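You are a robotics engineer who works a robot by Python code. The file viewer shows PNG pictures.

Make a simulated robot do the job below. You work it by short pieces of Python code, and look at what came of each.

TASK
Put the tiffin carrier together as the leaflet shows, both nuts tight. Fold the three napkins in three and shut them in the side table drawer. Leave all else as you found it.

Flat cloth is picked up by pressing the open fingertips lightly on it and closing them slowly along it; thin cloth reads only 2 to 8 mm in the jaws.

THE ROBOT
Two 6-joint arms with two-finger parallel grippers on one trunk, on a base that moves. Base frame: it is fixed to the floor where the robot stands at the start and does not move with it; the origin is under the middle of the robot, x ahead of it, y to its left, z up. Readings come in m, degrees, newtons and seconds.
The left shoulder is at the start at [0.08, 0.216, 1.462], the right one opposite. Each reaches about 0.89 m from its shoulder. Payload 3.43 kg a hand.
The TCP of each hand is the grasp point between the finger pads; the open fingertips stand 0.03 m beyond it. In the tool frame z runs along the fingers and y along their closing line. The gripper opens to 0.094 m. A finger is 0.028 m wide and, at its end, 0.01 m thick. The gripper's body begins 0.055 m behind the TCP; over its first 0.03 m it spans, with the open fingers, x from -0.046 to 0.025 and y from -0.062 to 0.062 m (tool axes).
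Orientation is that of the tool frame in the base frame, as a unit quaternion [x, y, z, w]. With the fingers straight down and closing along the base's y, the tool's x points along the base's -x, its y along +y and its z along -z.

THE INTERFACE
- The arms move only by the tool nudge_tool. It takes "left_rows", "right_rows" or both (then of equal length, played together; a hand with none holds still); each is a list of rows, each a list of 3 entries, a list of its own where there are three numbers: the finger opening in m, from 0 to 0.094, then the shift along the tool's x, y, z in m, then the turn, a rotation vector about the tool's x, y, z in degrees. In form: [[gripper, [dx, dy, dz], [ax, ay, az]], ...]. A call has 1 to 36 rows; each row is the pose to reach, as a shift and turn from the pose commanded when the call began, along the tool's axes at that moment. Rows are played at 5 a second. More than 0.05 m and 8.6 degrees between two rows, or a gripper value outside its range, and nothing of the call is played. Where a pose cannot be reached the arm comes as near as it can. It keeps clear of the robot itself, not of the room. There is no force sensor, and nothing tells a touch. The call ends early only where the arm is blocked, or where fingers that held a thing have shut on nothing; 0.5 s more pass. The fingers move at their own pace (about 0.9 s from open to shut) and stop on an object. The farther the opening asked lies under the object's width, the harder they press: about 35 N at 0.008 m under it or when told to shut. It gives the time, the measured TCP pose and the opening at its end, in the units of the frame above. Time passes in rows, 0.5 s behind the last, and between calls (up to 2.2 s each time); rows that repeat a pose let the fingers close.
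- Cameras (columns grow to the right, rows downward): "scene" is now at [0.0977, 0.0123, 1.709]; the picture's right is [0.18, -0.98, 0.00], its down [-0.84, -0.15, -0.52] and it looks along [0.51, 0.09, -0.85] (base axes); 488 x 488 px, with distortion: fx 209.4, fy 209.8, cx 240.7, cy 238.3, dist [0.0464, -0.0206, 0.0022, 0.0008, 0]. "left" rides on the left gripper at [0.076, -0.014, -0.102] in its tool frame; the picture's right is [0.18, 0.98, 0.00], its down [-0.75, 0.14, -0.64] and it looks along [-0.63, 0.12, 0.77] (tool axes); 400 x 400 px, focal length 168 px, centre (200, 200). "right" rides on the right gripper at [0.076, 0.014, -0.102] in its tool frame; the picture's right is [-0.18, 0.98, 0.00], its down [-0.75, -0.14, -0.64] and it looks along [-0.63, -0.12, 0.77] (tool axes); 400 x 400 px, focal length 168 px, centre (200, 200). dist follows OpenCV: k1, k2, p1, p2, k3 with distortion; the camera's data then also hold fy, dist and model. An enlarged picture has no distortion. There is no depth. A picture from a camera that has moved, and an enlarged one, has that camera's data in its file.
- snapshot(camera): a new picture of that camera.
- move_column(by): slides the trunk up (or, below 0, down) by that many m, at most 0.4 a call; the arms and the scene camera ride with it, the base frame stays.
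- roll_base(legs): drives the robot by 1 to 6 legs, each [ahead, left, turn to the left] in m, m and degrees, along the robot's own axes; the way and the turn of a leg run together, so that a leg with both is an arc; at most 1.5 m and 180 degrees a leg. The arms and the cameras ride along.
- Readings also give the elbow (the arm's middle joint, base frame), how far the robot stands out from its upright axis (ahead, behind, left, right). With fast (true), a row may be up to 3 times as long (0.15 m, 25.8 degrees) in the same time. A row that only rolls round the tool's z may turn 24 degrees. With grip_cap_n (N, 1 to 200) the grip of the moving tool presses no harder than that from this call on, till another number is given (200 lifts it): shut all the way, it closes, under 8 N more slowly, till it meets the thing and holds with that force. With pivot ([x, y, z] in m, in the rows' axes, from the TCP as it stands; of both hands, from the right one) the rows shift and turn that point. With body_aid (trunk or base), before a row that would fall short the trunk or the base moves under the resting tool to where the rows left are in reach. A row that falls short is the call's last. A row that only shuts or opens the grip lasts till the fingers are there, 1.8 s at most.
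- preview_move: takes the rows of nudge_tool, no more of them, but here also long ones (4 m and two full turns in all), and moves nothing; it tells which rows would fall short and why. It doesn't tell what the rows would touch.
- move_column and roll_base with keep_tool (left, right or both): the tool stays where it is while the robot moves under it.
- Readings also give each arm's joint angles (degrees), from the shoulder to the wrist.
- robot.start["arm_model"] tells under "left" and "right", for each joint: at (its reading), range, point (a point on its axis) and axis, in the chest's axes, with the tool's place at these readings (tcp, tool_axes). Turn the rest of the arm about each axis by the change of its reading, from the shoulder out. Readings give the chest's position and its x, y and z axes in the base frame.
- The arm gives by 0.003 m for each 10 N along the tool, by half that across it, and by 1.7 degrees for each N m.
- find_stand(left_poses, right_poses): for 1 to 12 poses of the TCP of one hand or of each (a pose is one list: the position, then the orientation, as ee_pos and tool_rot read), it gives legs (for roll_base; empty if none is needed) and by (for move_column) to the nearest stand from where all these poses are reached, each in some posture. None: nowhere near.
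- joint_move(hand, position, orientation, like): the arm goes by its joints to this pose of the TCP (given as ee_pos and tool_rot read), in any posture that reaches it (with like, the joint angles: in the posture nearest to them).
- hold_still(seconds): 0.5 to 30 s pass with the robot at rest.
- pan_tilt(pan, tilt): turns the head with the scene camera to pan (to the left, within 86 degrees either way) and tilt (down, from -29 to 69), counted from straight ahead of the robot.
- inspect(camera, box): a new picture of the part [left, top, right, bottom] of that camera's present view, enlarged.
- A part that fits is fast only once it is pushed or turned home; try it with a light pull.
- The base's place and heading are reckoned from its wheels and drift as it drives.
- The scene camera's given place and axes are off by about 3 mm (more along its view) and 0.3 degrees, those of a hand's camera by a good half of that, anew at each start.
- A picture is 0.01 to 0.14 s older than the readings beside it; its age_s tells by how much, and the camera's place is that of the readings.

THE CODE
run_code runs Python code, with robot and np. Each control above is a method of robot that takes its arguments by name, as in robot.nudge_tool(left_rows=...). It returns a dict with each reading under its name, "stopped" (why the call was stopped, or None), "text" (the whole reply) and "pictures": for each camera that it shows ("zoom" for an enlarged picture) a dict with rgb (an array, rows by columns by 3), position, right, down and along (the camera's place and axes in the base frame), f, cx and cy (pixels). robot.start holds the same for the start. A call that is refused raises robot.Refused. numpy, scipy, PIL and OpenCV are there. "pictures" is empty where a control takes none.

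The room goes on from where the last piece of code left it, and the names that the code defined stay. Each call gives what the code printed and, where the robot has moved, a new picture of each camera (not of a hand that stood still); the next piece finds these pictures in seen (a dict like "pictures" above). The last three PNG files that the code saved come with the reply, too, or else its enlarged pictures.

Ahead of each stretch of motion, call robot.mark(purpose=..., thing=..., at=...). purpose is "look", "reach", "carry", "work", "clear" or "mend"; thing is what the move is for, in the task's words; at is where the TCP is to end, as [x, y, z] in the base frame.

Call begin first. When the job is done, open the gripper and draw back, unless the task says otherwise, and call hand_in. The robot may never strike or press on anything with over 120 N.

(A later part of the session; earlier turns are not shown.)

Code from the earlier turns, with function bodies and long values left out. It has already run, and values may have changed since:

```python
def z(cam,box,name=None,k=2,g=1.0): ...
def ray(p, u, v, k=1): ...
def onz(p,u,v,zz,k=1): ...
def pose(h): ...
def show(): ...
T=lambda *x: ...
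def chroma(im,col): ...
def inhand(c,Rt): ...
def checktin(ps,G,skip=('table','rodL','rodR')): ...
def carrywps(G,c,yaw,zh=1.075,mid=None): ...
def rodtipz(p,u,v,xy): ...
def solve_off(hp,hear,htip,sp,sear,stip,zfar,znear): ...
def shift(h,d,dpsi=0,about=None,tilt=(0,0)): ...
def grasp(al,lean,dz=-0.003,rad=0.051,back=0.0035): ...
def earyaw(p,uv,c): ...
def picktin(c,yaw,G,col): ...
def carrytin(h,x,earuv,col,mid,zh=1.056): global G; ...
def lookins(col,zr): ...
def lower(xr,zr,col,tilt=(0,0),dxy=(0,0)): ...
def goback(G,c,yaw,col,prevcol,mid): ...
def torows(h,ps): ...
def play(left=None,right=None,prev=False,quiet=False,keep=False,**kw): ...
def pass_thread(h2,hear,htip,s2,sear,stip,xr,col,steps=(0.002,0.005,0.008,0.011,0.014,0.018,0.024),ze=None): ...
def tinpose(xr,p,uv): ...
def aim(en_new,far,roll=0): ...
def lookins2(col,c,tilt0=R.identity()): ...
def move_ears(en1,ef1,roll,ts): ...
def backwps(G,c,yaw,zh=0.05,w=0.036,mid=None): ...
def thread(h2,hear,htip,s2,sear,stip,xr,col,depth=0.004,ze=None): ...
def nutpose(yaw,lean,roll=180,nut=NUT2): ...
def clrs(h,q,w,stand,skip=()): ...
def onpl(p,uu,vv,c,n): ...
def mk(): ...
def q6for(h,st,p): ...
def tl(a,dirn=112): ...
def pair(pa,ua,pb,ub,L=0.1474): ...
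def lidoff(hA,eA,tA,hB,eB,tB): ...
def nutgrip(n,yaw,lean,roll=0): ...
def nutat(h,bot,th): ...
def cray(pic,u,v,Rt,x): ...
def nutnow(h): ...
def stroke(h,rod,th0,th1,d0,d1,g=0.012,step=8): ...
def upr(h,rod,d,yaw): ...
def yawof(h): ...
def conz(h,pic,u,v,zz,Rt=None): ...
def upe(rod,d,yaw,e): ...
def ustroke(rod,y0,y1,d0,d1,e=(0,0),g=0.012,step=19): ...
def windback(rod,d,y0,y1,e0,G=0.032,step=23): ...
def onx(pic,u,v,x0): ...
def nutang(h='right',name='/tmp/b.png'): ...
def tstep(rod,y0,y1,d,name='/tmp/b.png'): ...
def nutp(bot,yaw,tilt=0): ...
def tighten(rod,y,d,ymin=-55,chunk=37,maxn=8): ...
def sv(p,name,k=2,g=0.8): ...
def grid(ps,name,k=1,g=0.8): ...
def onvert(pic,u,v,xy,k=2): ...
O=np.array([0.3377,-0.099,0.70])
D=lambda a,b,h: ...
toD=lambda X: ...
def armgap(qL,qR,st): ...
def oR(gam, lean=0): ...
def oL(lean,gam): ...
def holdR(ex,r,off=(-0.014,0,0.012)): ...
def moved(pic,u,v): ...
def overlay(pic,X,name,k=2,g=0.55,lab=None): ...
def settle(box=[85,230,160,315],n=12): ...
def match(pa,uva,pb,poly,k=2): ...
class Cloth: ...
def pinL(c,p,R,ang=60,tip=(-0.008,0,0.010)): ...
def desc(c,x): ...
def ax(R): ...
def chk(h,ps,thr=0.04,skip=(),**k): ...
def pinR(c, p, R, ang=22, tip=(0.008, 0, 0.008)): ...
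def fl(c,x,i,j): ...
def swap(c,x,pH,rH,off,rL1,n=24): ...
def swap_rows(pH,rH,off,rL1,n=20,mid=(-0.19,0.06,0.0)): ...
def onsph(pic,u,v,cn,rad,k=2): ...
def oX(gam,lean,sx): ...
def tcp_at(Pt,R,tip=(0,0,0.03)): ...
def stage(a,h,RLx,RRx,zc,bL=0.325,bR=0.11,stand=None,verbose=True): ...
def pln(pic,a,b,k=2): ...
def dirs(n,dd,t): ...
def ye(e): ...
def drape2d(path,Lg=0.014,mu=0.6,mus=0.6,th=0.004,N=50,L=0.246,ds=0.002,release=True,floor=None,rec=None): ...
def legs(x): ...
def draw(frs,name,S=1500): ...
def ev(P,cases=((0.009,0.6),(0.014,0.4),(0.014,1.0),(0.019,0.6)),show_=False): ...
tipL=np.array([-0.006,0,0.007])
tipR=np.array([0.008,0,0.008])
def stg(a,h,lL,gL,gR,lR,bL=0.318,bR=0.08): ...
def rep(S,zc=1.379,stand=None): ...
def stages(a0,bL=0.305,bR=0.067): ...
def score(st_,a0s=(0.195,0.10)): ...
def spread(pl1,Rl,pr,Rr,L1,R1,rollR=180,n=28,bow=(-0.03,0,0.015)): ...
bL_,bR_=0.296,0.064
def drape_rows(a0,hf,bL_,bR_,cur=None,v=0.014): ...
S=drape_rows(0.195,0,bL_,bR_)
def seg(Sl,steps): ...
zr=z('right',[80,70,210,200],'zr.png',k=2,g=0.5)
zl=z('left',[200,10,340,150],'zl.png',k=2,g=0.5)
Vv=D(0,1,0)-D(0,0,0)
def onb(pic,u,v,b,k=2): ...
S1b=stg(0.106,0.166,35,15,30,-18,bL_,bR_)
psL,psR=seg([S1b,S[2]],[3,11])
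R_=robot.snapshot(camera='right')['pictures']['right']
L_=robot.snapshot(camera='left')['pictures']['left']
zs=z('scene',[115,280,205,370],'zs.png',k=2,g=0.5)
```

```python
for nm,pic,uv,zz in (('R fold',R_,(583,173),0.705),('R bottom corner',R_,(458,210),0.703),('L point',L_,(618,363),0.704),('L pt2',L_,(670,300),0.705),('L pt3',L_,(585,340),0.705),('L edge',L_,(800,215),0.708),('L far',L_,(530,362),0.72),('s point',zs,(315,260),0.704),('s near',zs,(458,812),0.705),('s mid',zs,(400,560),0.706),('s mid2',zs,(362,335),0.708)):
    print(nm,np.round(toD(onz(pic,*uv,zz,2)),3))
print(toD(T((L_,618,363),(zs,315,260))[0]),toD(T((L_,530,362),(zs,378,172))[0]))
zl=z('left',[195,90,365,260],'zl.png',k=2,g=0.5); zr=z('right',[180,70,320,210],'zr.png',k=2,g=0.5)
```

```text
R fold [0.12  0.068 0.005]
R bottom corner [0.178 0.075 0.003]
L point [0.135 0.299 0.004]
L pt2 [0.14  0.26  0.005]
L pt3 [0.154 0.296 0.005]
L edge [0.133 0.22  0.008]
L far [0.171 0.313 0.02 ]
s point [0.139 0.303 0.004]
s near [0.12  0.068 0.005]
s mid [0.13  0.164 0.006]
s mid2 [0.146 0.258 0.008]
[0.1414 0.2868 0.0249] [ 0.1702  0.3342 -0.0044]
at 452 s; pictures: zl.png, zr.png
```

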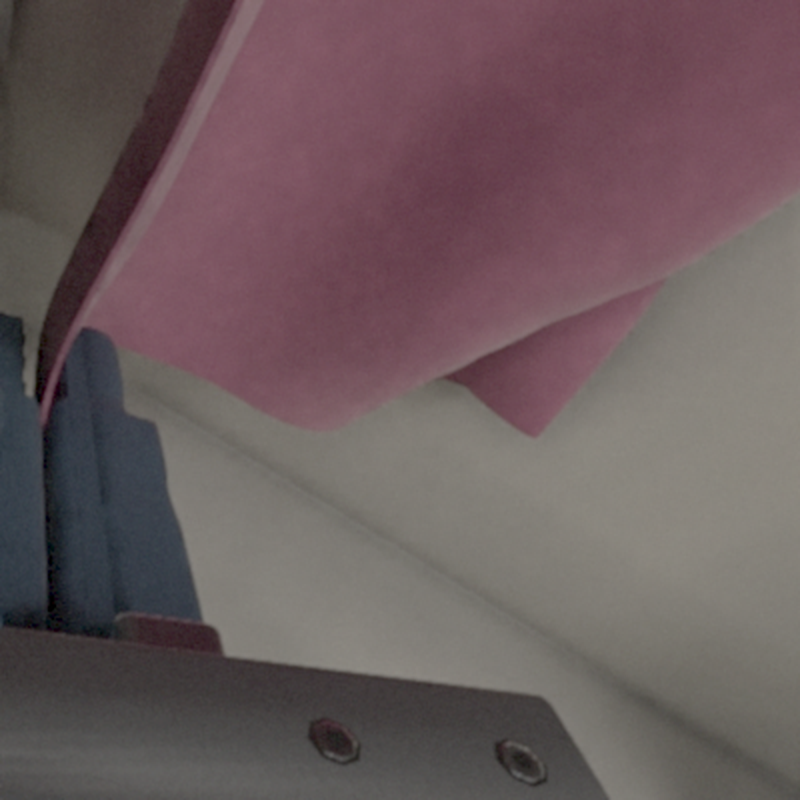

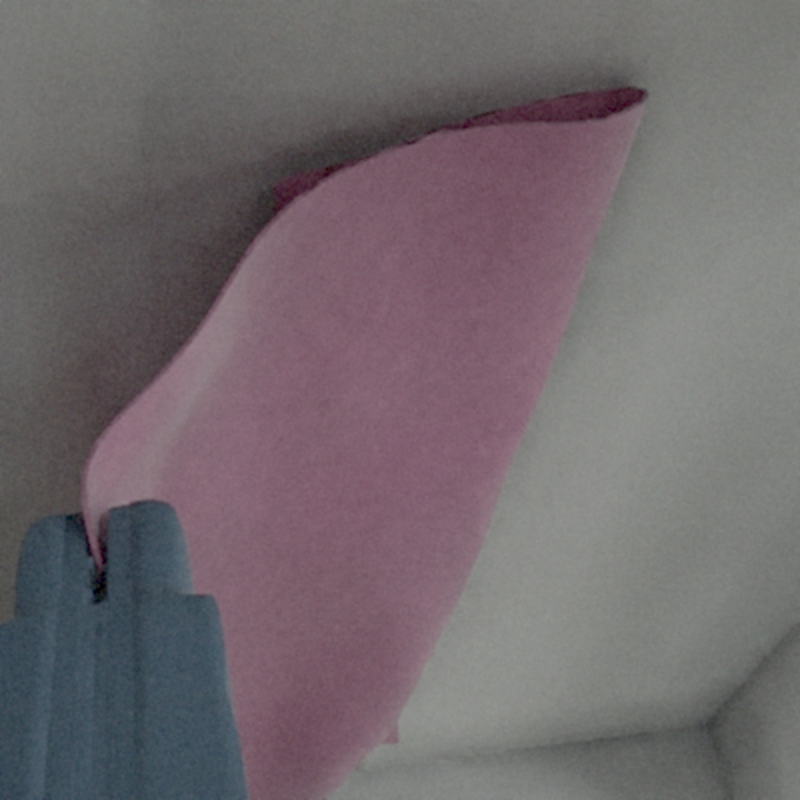

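```python
P=np.array([onb(zr,u,v,0.068) for u,v in [(100,560),(85,475),(105,430),(190,340),(260,235),(320,180),(440,130),(520,122),(600,120),(645,95),(610,88),(500,110),(300,175),(275,190)]])
print(np.round(P[:,[0,2]],3).tolist()); print(np.cumsum(np.linalg.norm(np.diff(P,axis=0),axis=1)).round(3))
for b in (0.305,0.315):
    P=np.array([onb(zl,u,v,b) for u,v in [(120,345),(215,385),(300,428),(335,430),(440,380),(465,385),(535,437)]]); print(np.round(P[:,[0,2]],3).tolist())
print(toD(zr['position']),toD(zl['position']))
```

```text
[[0.215, 0.079], [0.216, 0.063], [0.212, 0.055], [0.197, 0.04], [0.183, 0.02], [0.172, 0.01], [0.151, 0.004], [0.138, 0.006], [0.127, 0.01], [0.119, 0.006], [0.123, 0.002], [0.141, 0.002], [0.175, 0.007], [0.179, 0.01]]
[0.016 0.025 0.046 0.07  0.086 0.108 0.12  0.132 0.141 0.147 0.165 0.199 0.204]
[[0.218, 0.04], [0.196, 0.035], [0.177, 0.033], [0.17, 0.029], [0.155, -0.004], [0.15, -0.007], [0.131, -0.003]]
[[0.221, 0.029], [0.197, 0.025], [0.176, 0.023], [0.169, 0.017], [0.153, -0.018], [0.147, -0.021], [0.127, -0.016]]
[ 0.1997 -0.0435  0.1615] [0.1848 0.184  0.165 ]
at 452 s; pictures: none, as the robot has not moved
```

```python
l_,_=stg(0.214,0.13,24,16,25,0,bL_+0.002,bR_); _,r_=stg(0.213,0.096,24,16,25,0,bL_,bR_)
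rep([(l_,r_)],1.349)
psL,psR=seg([(l_,r_)],[4])
robot.mark(purpose='mend',thing='pink napkin: draw the ruck out of the second layer',at=[float(v) for v in l_[0]])
r=play(left=psL,right=psR)
zl=z('left',[180,30,400,250],'zl.png',k=2,g=0.5); zr=z('right',[180,70,320,210],'zr.png',k=2,g=0.5); zs=z('scene',[115,280,205,370],'zs.png',k=2,g=0.5)
```

```text
L [ -9.  32.   0.  57.  20. -68.  12.] 0.0 R [-41.   3.   0.  94. -15. -77.  39.] 0.0 gap 0.044 {} {}
left 4 rows; off mm [-4.5 -0.7 -3. ] deg [-0.42  0.84  0.27] w 0.0055
right 4 rows; off mm [ 0.1  0.2 -0.6] deg [ 0.28 -0.13 -0.12] w 0.0016
at 454 s; pictures: scene, right, left, zl.png, zr.png, zs.png
```

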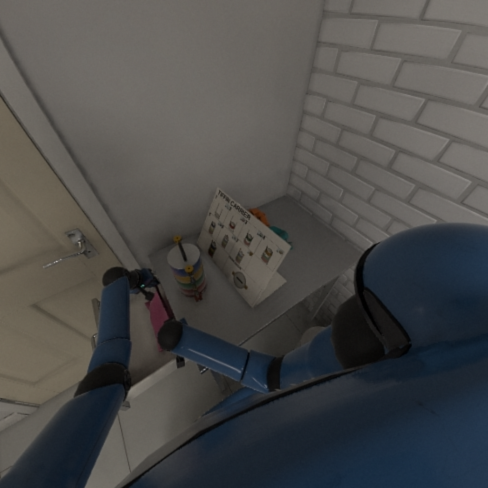

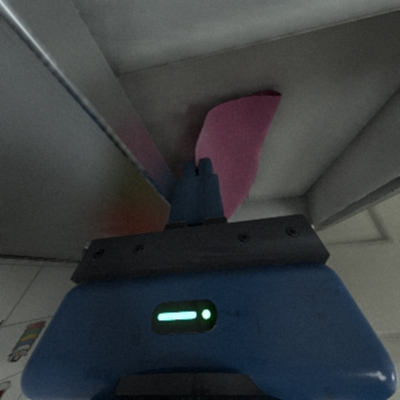

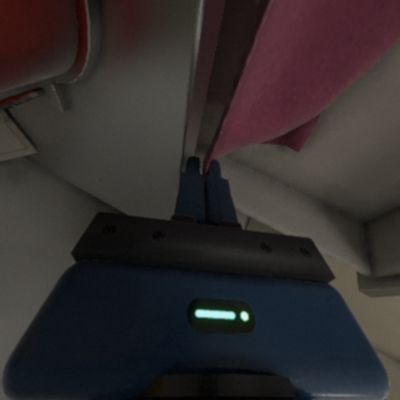

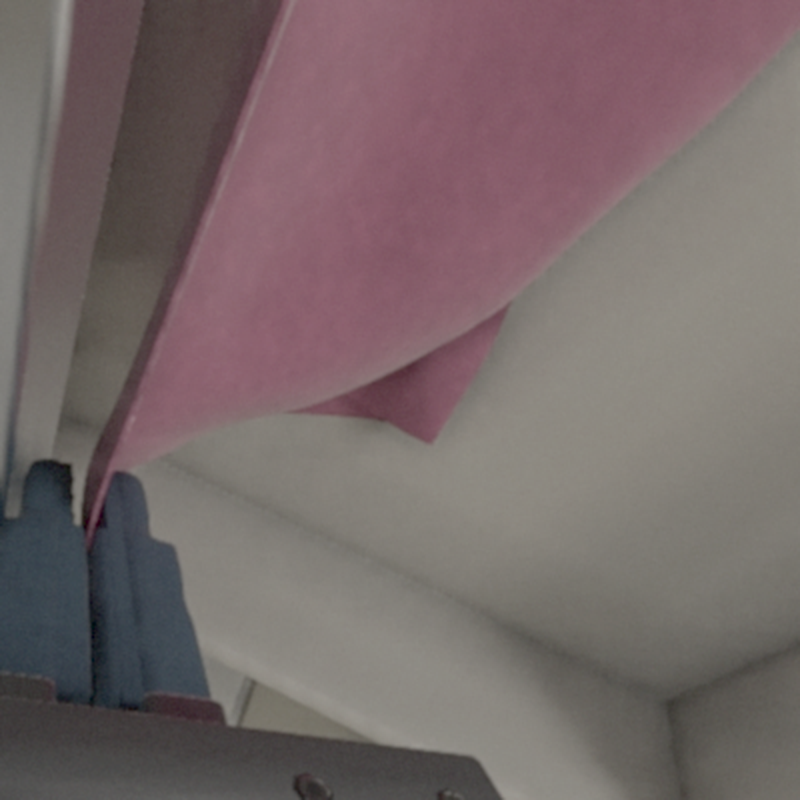

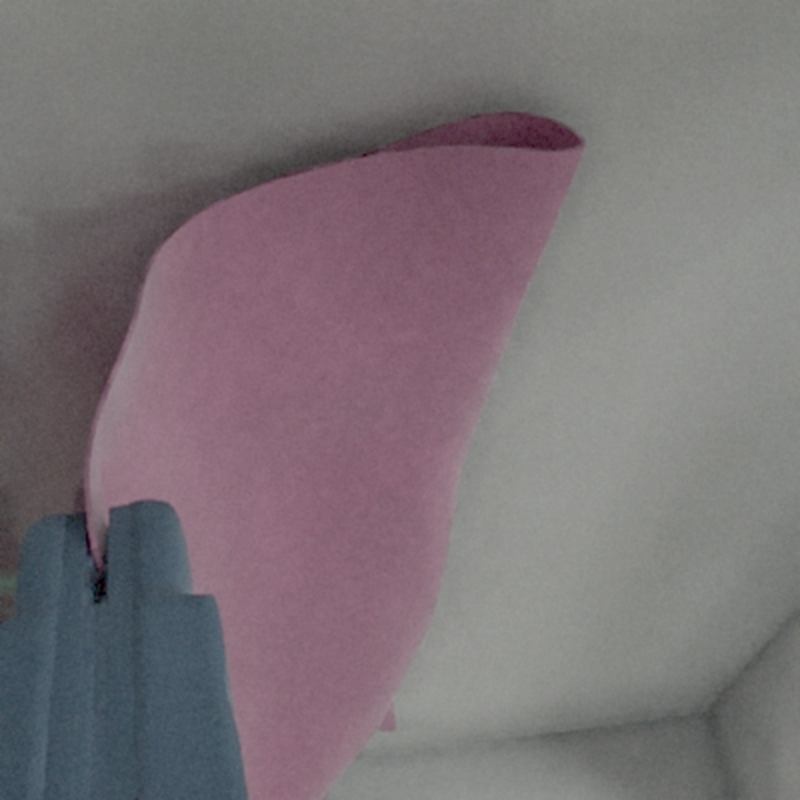

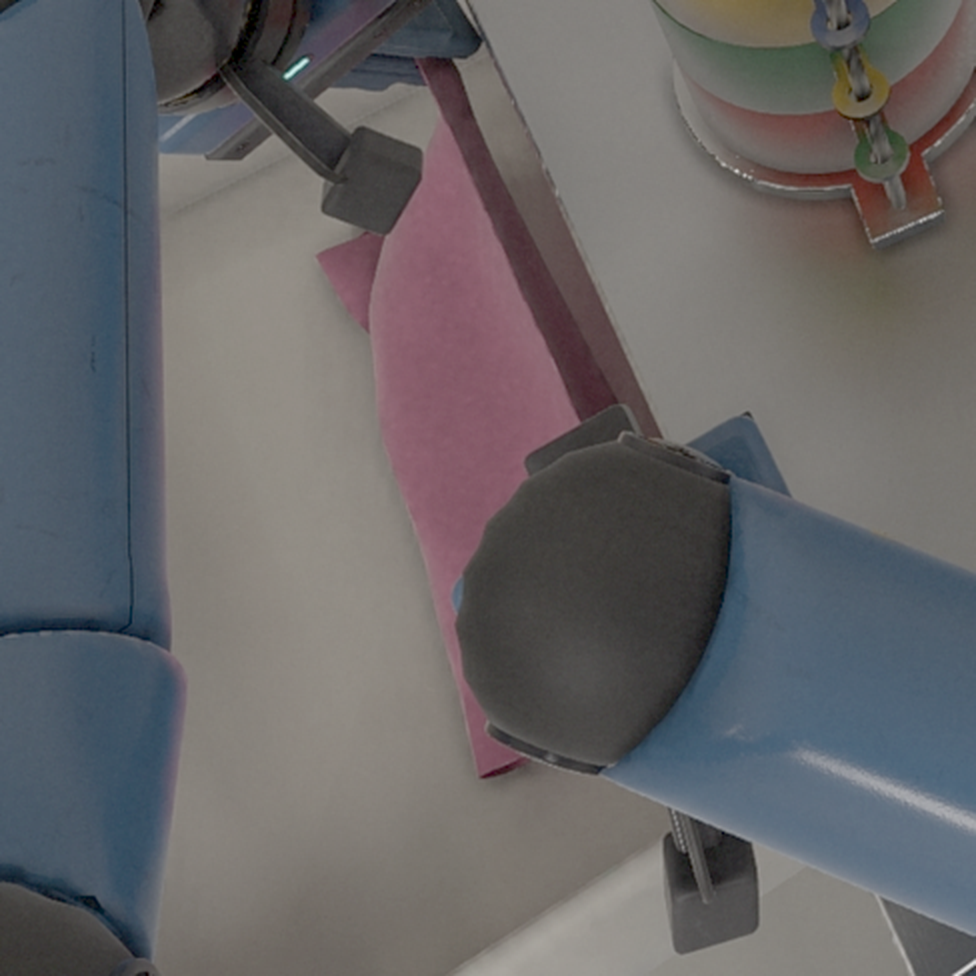

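```python
X,e=T((zl,433,442),(zr,397,730),(zs,317,256)); print('point',toD(X),e)
X,e=T((zl,433,442),(zs,317,256)); print('point l-s',toD(X),e)
X,e=T((zl,433,442),(zr,397,730)); print('point l-r',toD(X),e)
X,e=T((zl,668,700),(zr,705,715)); print('floor corner',toD(X),e)
X,e=T((zr,583,143),(zs,480,779)); print('near fold',toD(X),e)
pl,Rl=pose('left'); print('left outer fingertip',[np.round(toD(pl+Rl.apply([x,-0.013,0.03])),3) for x in (-0.014,0.014)])
print('table edge',[np.round(toD(onz(zs,u,v,0.8185,2)),3) for u,v in ((480,30),(560,200),(660,440))])
```

```text
point [0.1399 0.2931 0.0176] [0.002454793823564999, 0.0006606555178836587, 0.002907885921226609]
point l-s [0.1463 0.2752 0.0483] [0.0006001610937559511, 0.0006001610937559033]
point l-r [0.1393 0.2908 0.018 ] [0.0008001664225338511, 0.0008001664225338992]
floor corner [0.0061 0.3506 0.0041] [0.0005227146960861614, 0.00052271469608601]
near fold [0.1313 0.069  0.0176] [0.00017220992262288292, 0.00017220992262280855]
left outer fingertip [array([0.229, 0.312, 0.114]), array([0.232, 0.285, 0.107])]
table edge [array([0.237, 0.288, 0.119]), array([0.237, 0.202, 0.119]), array([0.234, 0.098, 0.119])]
at 454 s; pictures: none, as the robot has not moved
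```

```python
Sa=stg(0.198,0.14,26,16,26,-3,bL_+0.002,bR_); Sb=stg(0.2,0.275,28,14,28,-14,bL_+0.002,bR_)
Sa=(Sa[0],stg(0.203,0.125,26,16,26,-3,bL_,bR_)[1])
rep([Sa,Sb],1.349)
psL,psR=seg([Sa,Sb],[2,7])
robot.mark(purpose='mend',thing='pink napkin: lift it to free the tucked corner',at=[float(v) for v in Sb[0][0]])
r=play(left=psL,right=psR); show()
```

```text
L [ -7.  30.   0.  60.  23. -70.  10.] 0.0 R [-42.   3.   0.  99. -14. -80.  39.] 0.0 gap 0.055 {} {}
L [ -6.  34.   0.  79.  24. -92.  18.] 0.0 R [-38.   6.   0. 122.  -5. -98.  36.] 0.0 gap 0.051 {} {}
left 9 rows; off mm [2.8 0.3 2.4] deg [ 0.33 -0.77  0.01] w 0.0055
right 9 rows; off mm [-0.6  0.7 -0.7] deg [-0.12 -0.52  0.11] w 0.0016
left [0.5045 0.2119 0.9821] z [ 0.437  0.296 -0.849] y [-0.871 -0.096 -0.482] w 0.0055 q [-6.1, 33.4, 0.0, 79.5, 24.8, -91.9, 18.8] elb [0.397, -0.156, 1.068]
right [ 0.531  -0.0089  0.9848] z [-0.258  0.441 -0.86 ] y [-0.966 -0.11   0.233] w 0.0016 q [-38.2, 6.7, 0.0, 121.5, -5.4, -97.9, 35.6] elb [0.763, -0.305, 0.994]
base [0.6034, -0.4555, 92.9] chest [0.6034, -0.4546, 1.3497] out [0.7, 0.36, 0.37, 0.33] t 457.2
at 457 s; pictures: scene, right, left
```

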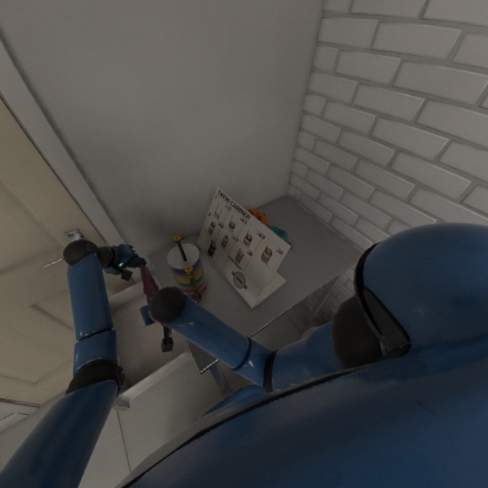

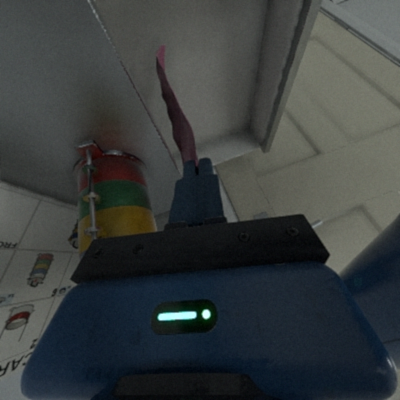

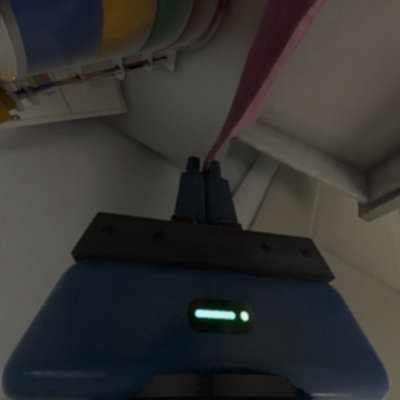

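```python
zl=z('left',[170,0,360,190],'zl.png',k=2,g=0.55)
zr=z('right',[100,30,250,180],'zr.png',k=2,g=0.55)
zs=z('scene',[115,260,205,350],'zs.png',k=2,g=0.55)
```

```text
at 458 s; pictures: zl.png, zr.png, zs.png
```

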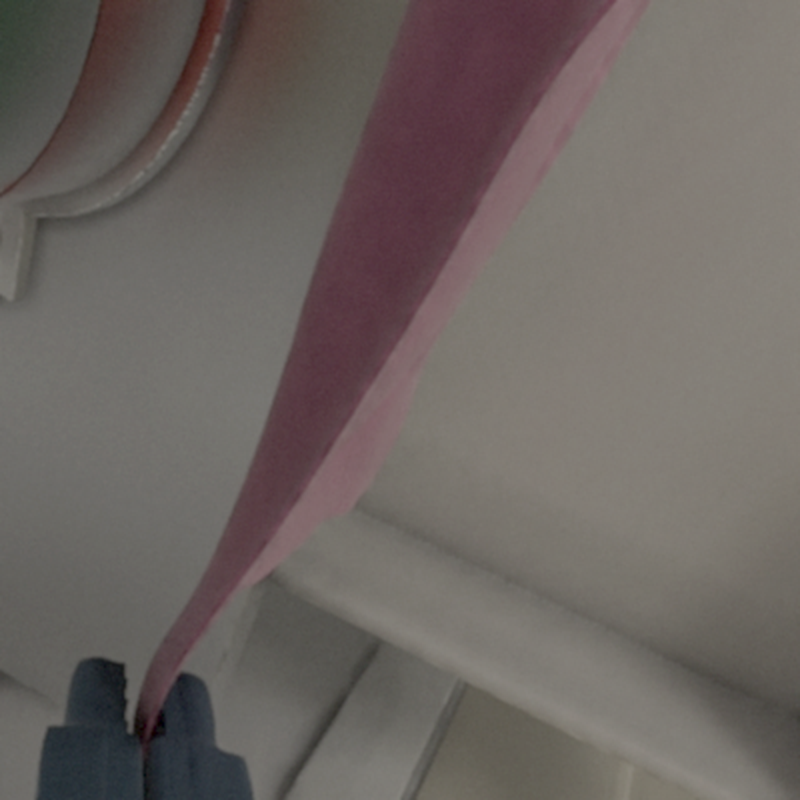

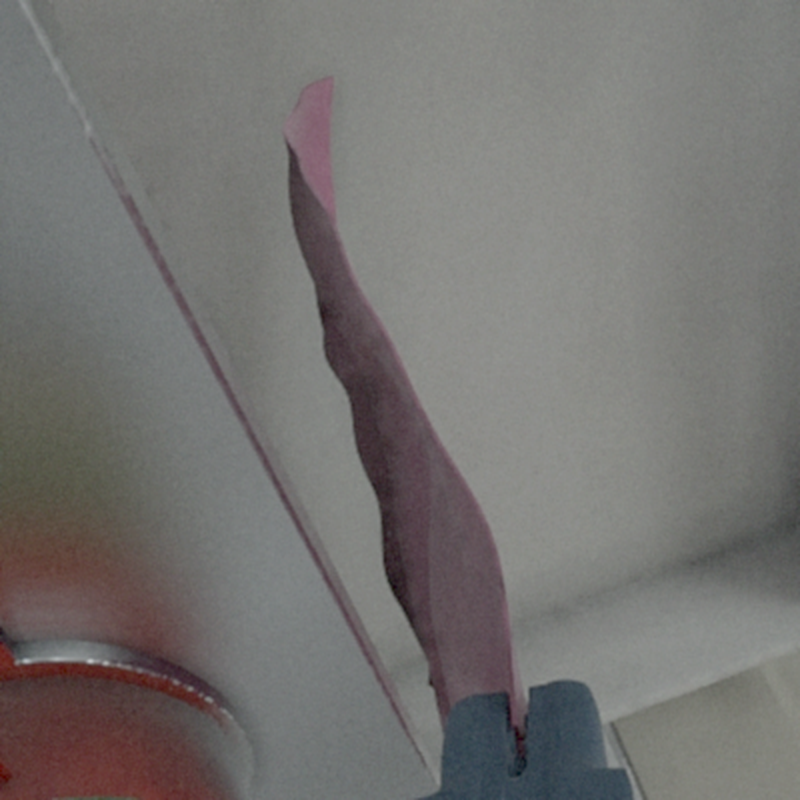

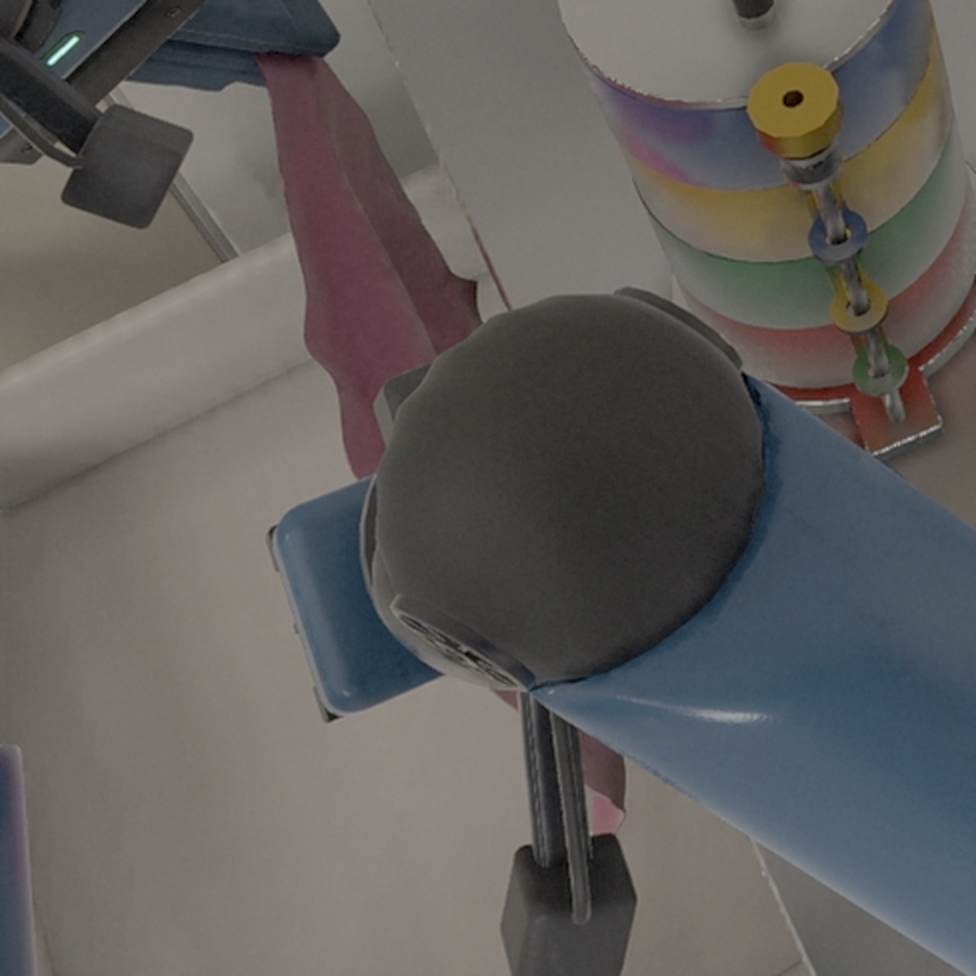

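```python
pl,Rl=pose('left'); pr,Rr=pose('right'); cL=pl+Rl.apply(tipL); cR=pr+Rr.apply(tipR); print(toD(cL),toD(cR))
for a,b in (((zs,477,281),(zl,345,515)),((zs,477,281),(zl,372,483)),((zs,624,812),(zr,285,133)),((zs,477,281),(zr,428,685))):
    X,e=T(a,b); print(toD(X),np.round(e,4),np.linalg.norm(X-cL),np.linalg.norm(X-cR))
for rad in (0.225,0.246): print(toD(onsph(zr,332,76,cR,rad)[1]),toD(onsph(zs,477,281,cL,rad)[1]),toD(onsph(zl,345,515,cL,rad)[1]))
for P in ([(0.2,0.275),(0.205,0.256),(0.188,0.236),(0.135,0.216),(0.105,0.176),(0.19,0.094),(0.16,0.06),(0.112,0.04)],):
  frs=[]
  for L_ in (0.225,0.246):
    for Lg,mu in ((0.009,0.3),(0.012,0.7)):
        fr=drape2d([(a-0.15,h-0.006) for a,h in P],Lg=Lg,mu=mu,mus=0.6,L=L_,release=False,ds=0.002); frs.append((f'{L_} {Lg} {mu}',fr)); print(L_,Lg,mu,legs(fr[-1])[0]+0.15)
draw(frs,'d.png')
```

```text
[0.2028 0.298  0.2775] [0.1996 0.0647 0.2743]
[0.2266 0.355  0.006 ] [0.0026 0.0026] 0.27843436099896507 0.3962140431365386
[0.2229 0.3303 0.0331] [0.0042 0.0042] 0.24729108416477832 0.3595004348232801
[0.1982 0.0912 0.0359] [0. 0.] 0.31797138144061254 0.23981775652558357
[0.2256 0.3326 0.0348] [0.0007 0.0007] 0.24619412150099687 0.3602460824422656
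[0.1822 0.0774 0.0503] [0.2272 0.3182 0.0547] [0.2208 0.3336 0.056 ]
[0.1808 0.086  0.0299] [0.2263 0.3322 0.035 ] [0.2238 0.3427 0.0365]
0.225 0.009 0.3 [0.177 0.103 0.176 0.112]
0.225 0.012 0.7 [0.185 0.109 0.174 0.112]
0.246 0.009 0.3 [0.182 0.197 0.108 0.172 0.112]
0.246 0.012 0.7 [0.2   0.106 0.174 0.112]
at 458 s; pictures: d.png
```

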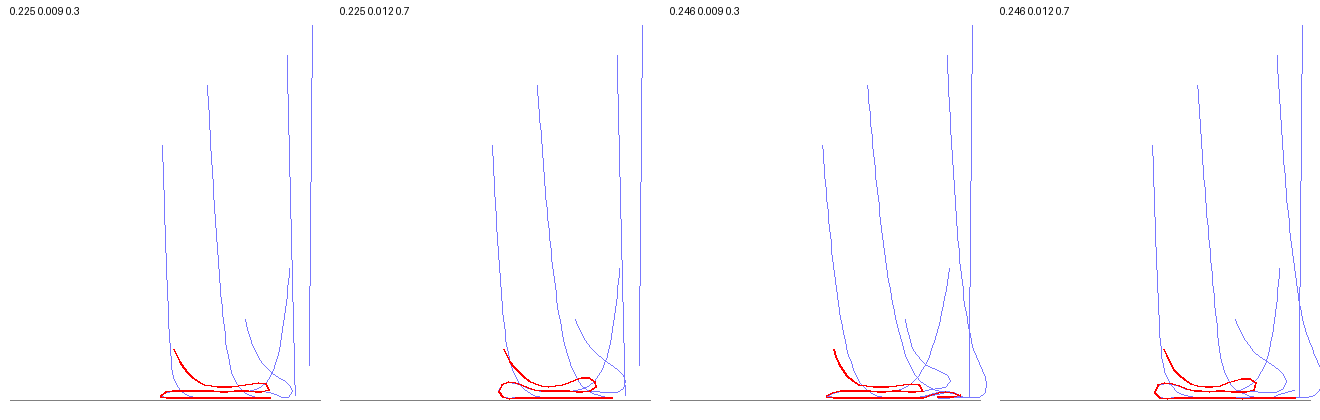

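```python
for P in ([(0.2,0.275),(0.2,0.26),(0.135,0.228),(0.10,0.178),(0.19,0.094),(0.16,0.06),(0.108,0.04)],[(0.19,0.275),(0.195,0.245),(0.135,0.228),(0.10,0.178),(0.19,0.094),(0.16,0.06),(0.108,0.04)]):
  frs=[]
  for L_ in (0.246,0.255):
    for Lg,mu in ((0.009,0.3),(0.012,0.7)):
        fr=drape2d([(a-0.17,h-0.006) for a,h in P],Lg=Lg,mu=mu,mus=0.6,L=L_,release=False,ds=0.002); frs.append((f'{L_} {Lg} {mu}',fr)); print(L_,Lg,mu,legs(fr[-1])[0]+0.17)
draw(frs,'d.png')
K=[stg(0.2,0.262,28,14,28,-14,bL_,bR_),stg(0.135,0.229,32,14,30,-17,bL_,bR_),stg(0.10,0.178,35,15,30,-19,bL_,bR_),stg(0.19,0.094,28,17,25,-4,bL_,bR_),stg(0.16,0.06,30,17,22,-5,bL_,bR_),stg(0.11,0.041,28,15,19,-7,bL_,bR_)]
rep(K,1.349)
```

```text
0.246 0.009 0.3 [0.191 0.095 0.17  0.108]
0.246 0.012 0.7 [0.197 0.104 0.17  0.108]
0.255 0.009 0.3 [0.203 0.1   0.171 0.108]
0.255 0.012 0.7 [0.204 0.102 0.171 0.108]
0.246 0.009 0.3 [0.181 0.091 0.155 0.147 0.158 0.108]
0.246 0.012 0.7 [0.187 0.098 0.17  0.108]
0.255 0.009 0.3 [0.178 0.194 0.096 0.166 0.108]
0.255 0.012 0.7 [0.189 0.096 0.171 0.108]
L [ -6.  33.   0.  78.  24. -90.  18.] 0.0 R [-38.   5.   0. 121.  -5. -95.  36.] 0.0 gap 0.054 {} {}
L [  2.  30.   0.  75.  31. -88.   9.] 0.0 R [-46.   7.   0. 111.  -8. -85.  45.] 0.0 gap 0.045 {} {}
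L [  7.  29.   0.  67.  35. -82.   1.] 0.0 R [-49.   8.   0. 100.  -9. -74.  50.] 0.0 gap 0.049 {} {}
L [ -5.  31.   0.  50.  27. -61.   4.] 0.0 R [-42.   4.   0.  92. -13. -75.  41.] 0.0 gap 0.053 {} {}
L [ -2.  33.   0.  38.  33. -55.  -6.] 0.0 R [-44.   9.   0.  81. -11. -70.  44.] 0.0 gap 0.052 {} {}
L [  3.  39.   0.  26.  34. -53. -14.] 0.0 R [-48.  15.   0.  69.  -9. -66.  48.] 0.0 gap 0.05 {'hand-dfront': 0.023} {'hand-dnear': 0.033}
at 458 s; pictures: d.png
```

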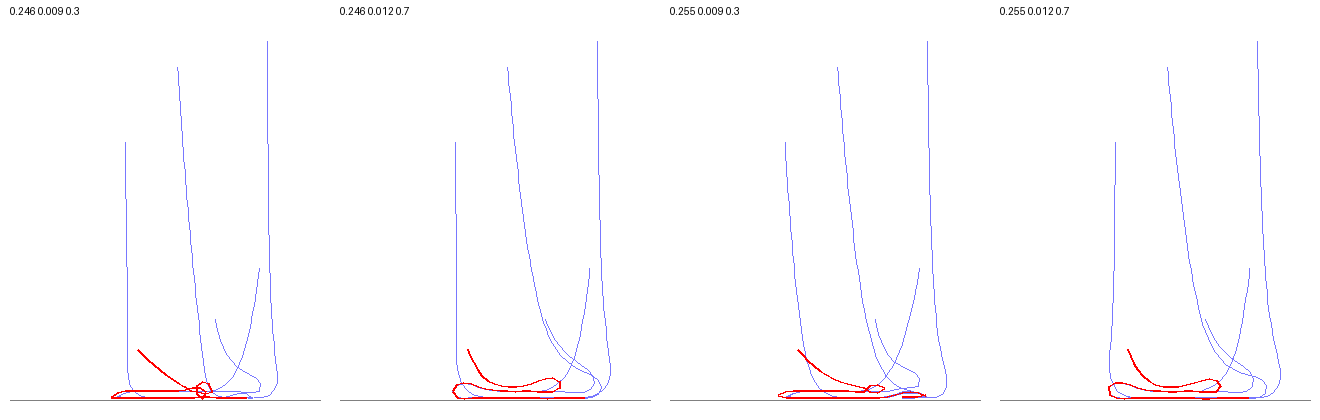

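```python
K=[stg(0.202,0.262,28,14,28,-14,bL_,bR_),stg(0.132,0.23,32,14,30,-17,bL_,bR_),stg(0.112,0.184,33,15,30,-18,bL_,bR_)]
psL,psR=seg(K,[2,8,5])
robot.mark(purpose='work',thing='pink napkin: fold in three, first layer',at=[float(v) for v in K[2][0][0]])
r=play(left=psL,right=psR)
```

```text
left 15 rows; off mm [-0.5 -0.   0. ] deg [-0.23  0.18  0.18] w 0.0055
right 15 rows; off mm [-0.4 -0.6  0.5] deg [ 0.07  0.04 -0.01] w 0.0016
at 461 s; pictures: scene, right, left
```

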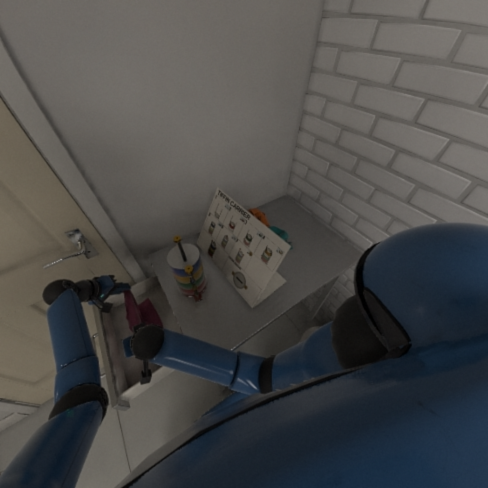

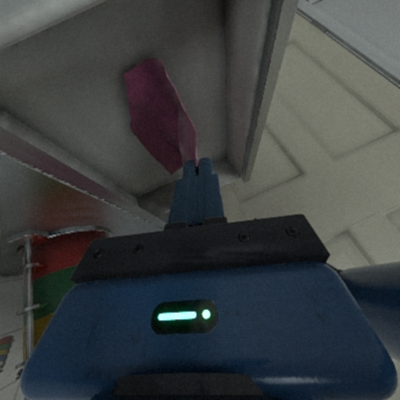

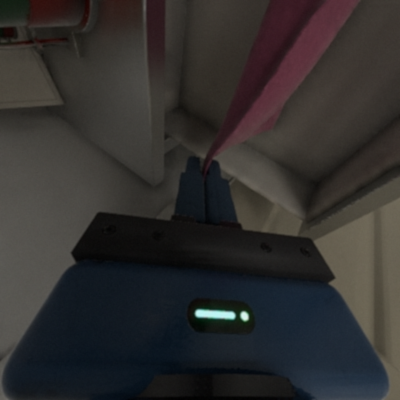

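```python
zr=z('right',[70,60,220,210],'zr.png',k=2,g=0.5)
zl=z('left',[190,0,360,170],'zl.png',k=2,g=0.5)
zs=z('scene',[110,275,200,365],'zs.png',k=2,g=0.5)
```

```text
at 462 s; pictures: zr.png, zl.png, zs.png
```

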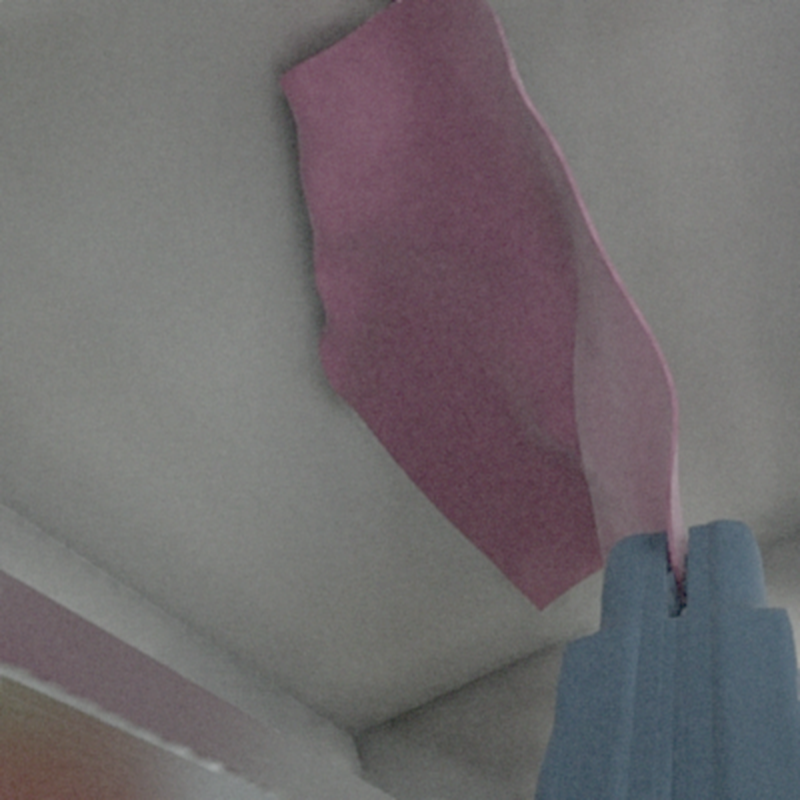

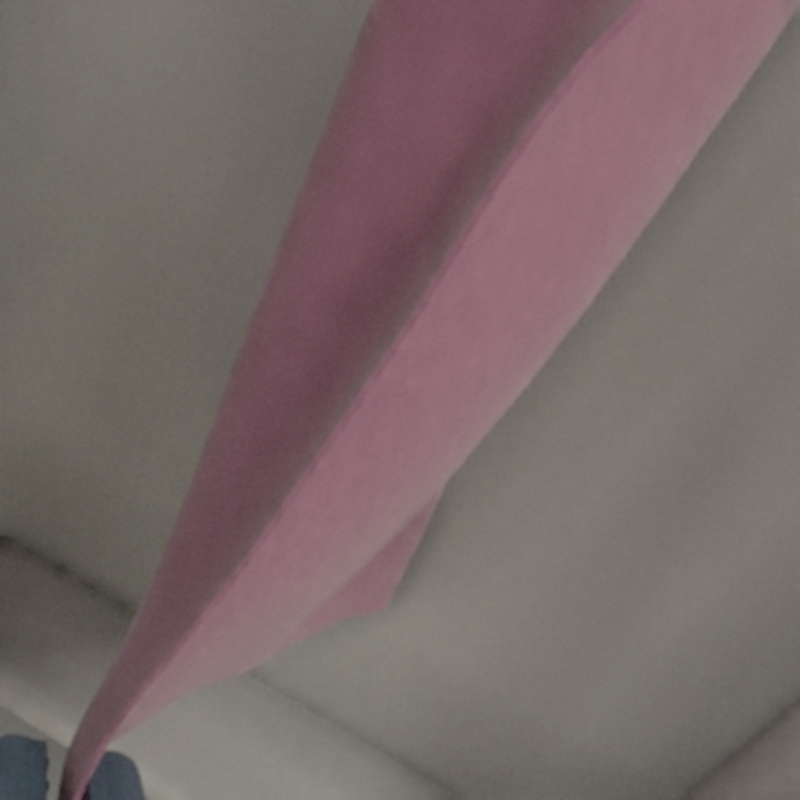

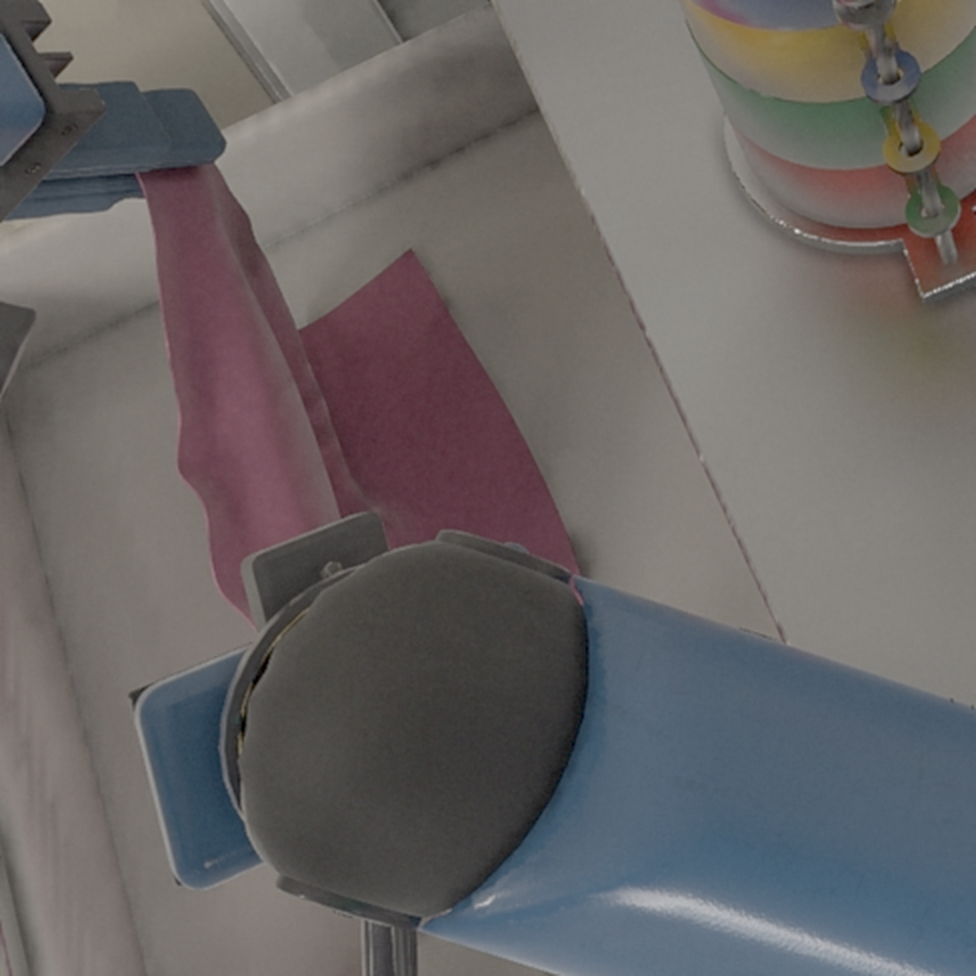

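```python
ZF=0.707
print('bottom s',[tuple(np.round(toD(onz(zs,u,v,ZF,2))[:2],3).tolist()) for u,v in [(413,249),(300,330),(500,400),(578,570)]])
print('bottom r',[tuple(np.round(toD(onz(zr,u,v,ZF,2))[:2],3).tolist()) for u,v in [(282,75),(315,260),(322,365),(430,500),(541,610),(600,568)]])
print('bend l',[tuple(np.round(toD(onz(zl,u,v,0.712,2))[:2],3).tolist()) for u,v in [(388,608),(443,485)]])
X,e=T((zs,413,249),(zr,541,610)); print(toD(X),e)
zr2=z('right',[110,45,190,125],'zr.png',k=2,g=0.5)
```

```text
bottom s [(0.164, 0.32), (0.114, 0.31), (0.173, 0.236), (0.176, 0.153)]
bottom r [(0.14, 0.074), (0.157, 0.116), (0.173, 0.146), (0.171, 0.216), (0.159, 0.314), (0.125, 0.303)]
bend l [(0.103, 0.306), (0.107, 0.271)]
[ 0.1616  0.3268 -0.002 ] [0.0011628144158308089, 0.0011628144158307102]
at 462 s; pictures: zr.png
```

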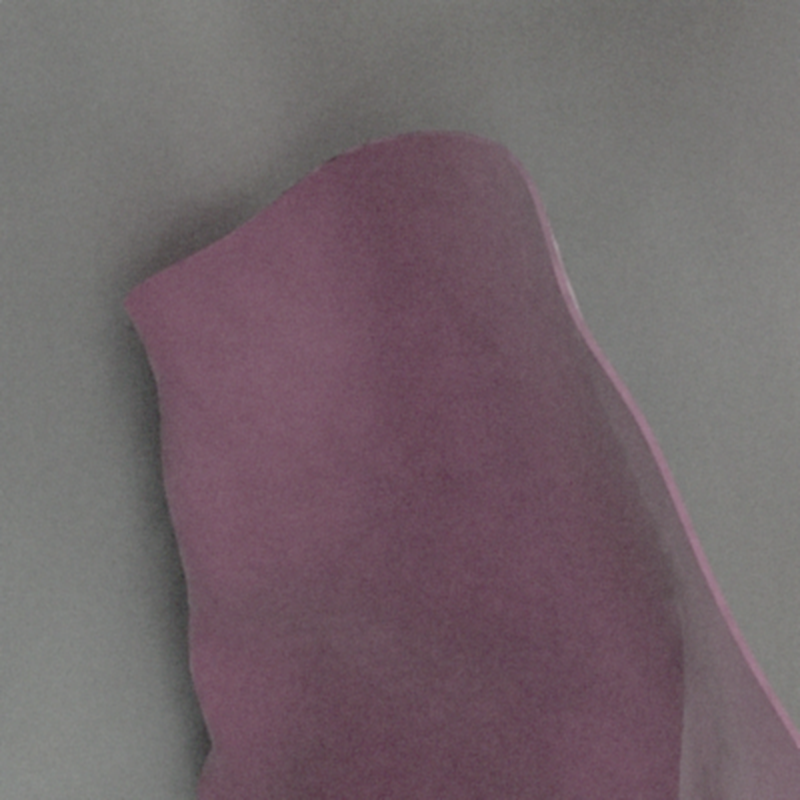

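```python
K=[stg(0.102,0.165,33,15,30,-18,bL_,bR_),stg(0.188,0.093,26,16,25,-4,bL_,bR_)]
rep(K,1.349)
psL,psR=seg(K,[2,11])
robot.mark(purpose='work',thing='pink napkin: fold in three, second layer',at=[float(v) for v in K[1][0][0]])
r=play(left=psL,right=psR)
```

```text
L [  6.  29.   0.  65.  33. -80.   0.] 0.0 R [-49.   8.   0.  98. -10. -72.  50.] 0.0 gap 0.048 {} {}
L [ -6.  32.   0.  49.  25. -62.   5.] 0.0 R [-43.   4.   0.  92. -13. -75.  41.] 0.0 gap 0.05 {} {}
left 13 rows; off mm [ 1.5 -0.2  0.4] deg [ 0.42 -0.02 -0.36] w 0.0055
right 13 rows; off mm [-0.4  0.3 -0.1] deg [-0.41  0.51  0.18] w 0.0016
at 465 s; pictures: scene, right, left
```

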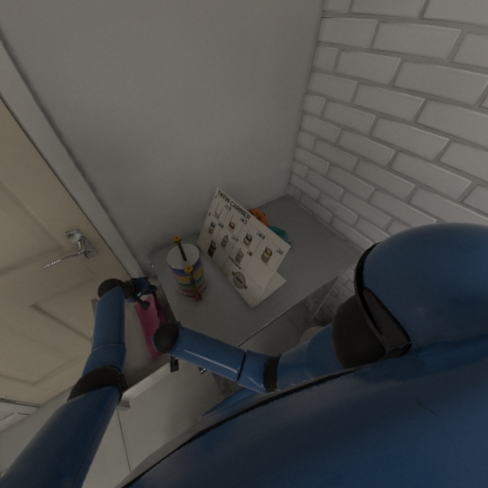

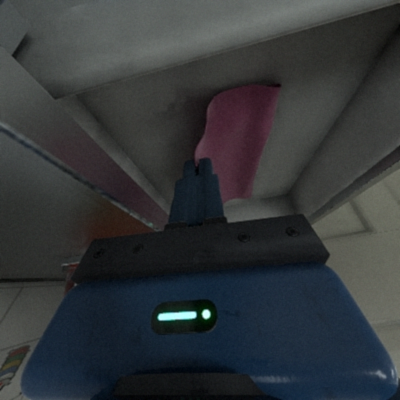

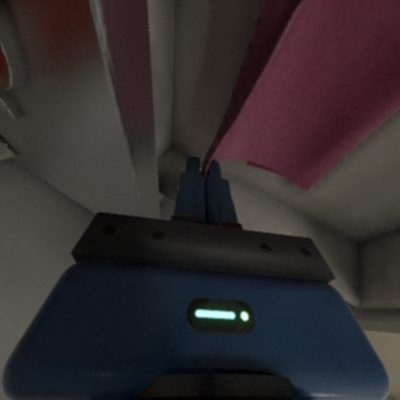

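```python
zl=z('left',[180,30,400,250],'zl.png',k=2,g=0.5); zr=z('right',[170,50,330,210],'zr.png',k=2,g=0.5); zs=z('scene',[110,280,200,370],'zs.png',k=2,g=0.5)
```

```text
at 466 s; pictures: zl.png, zr.png, zs.png
```

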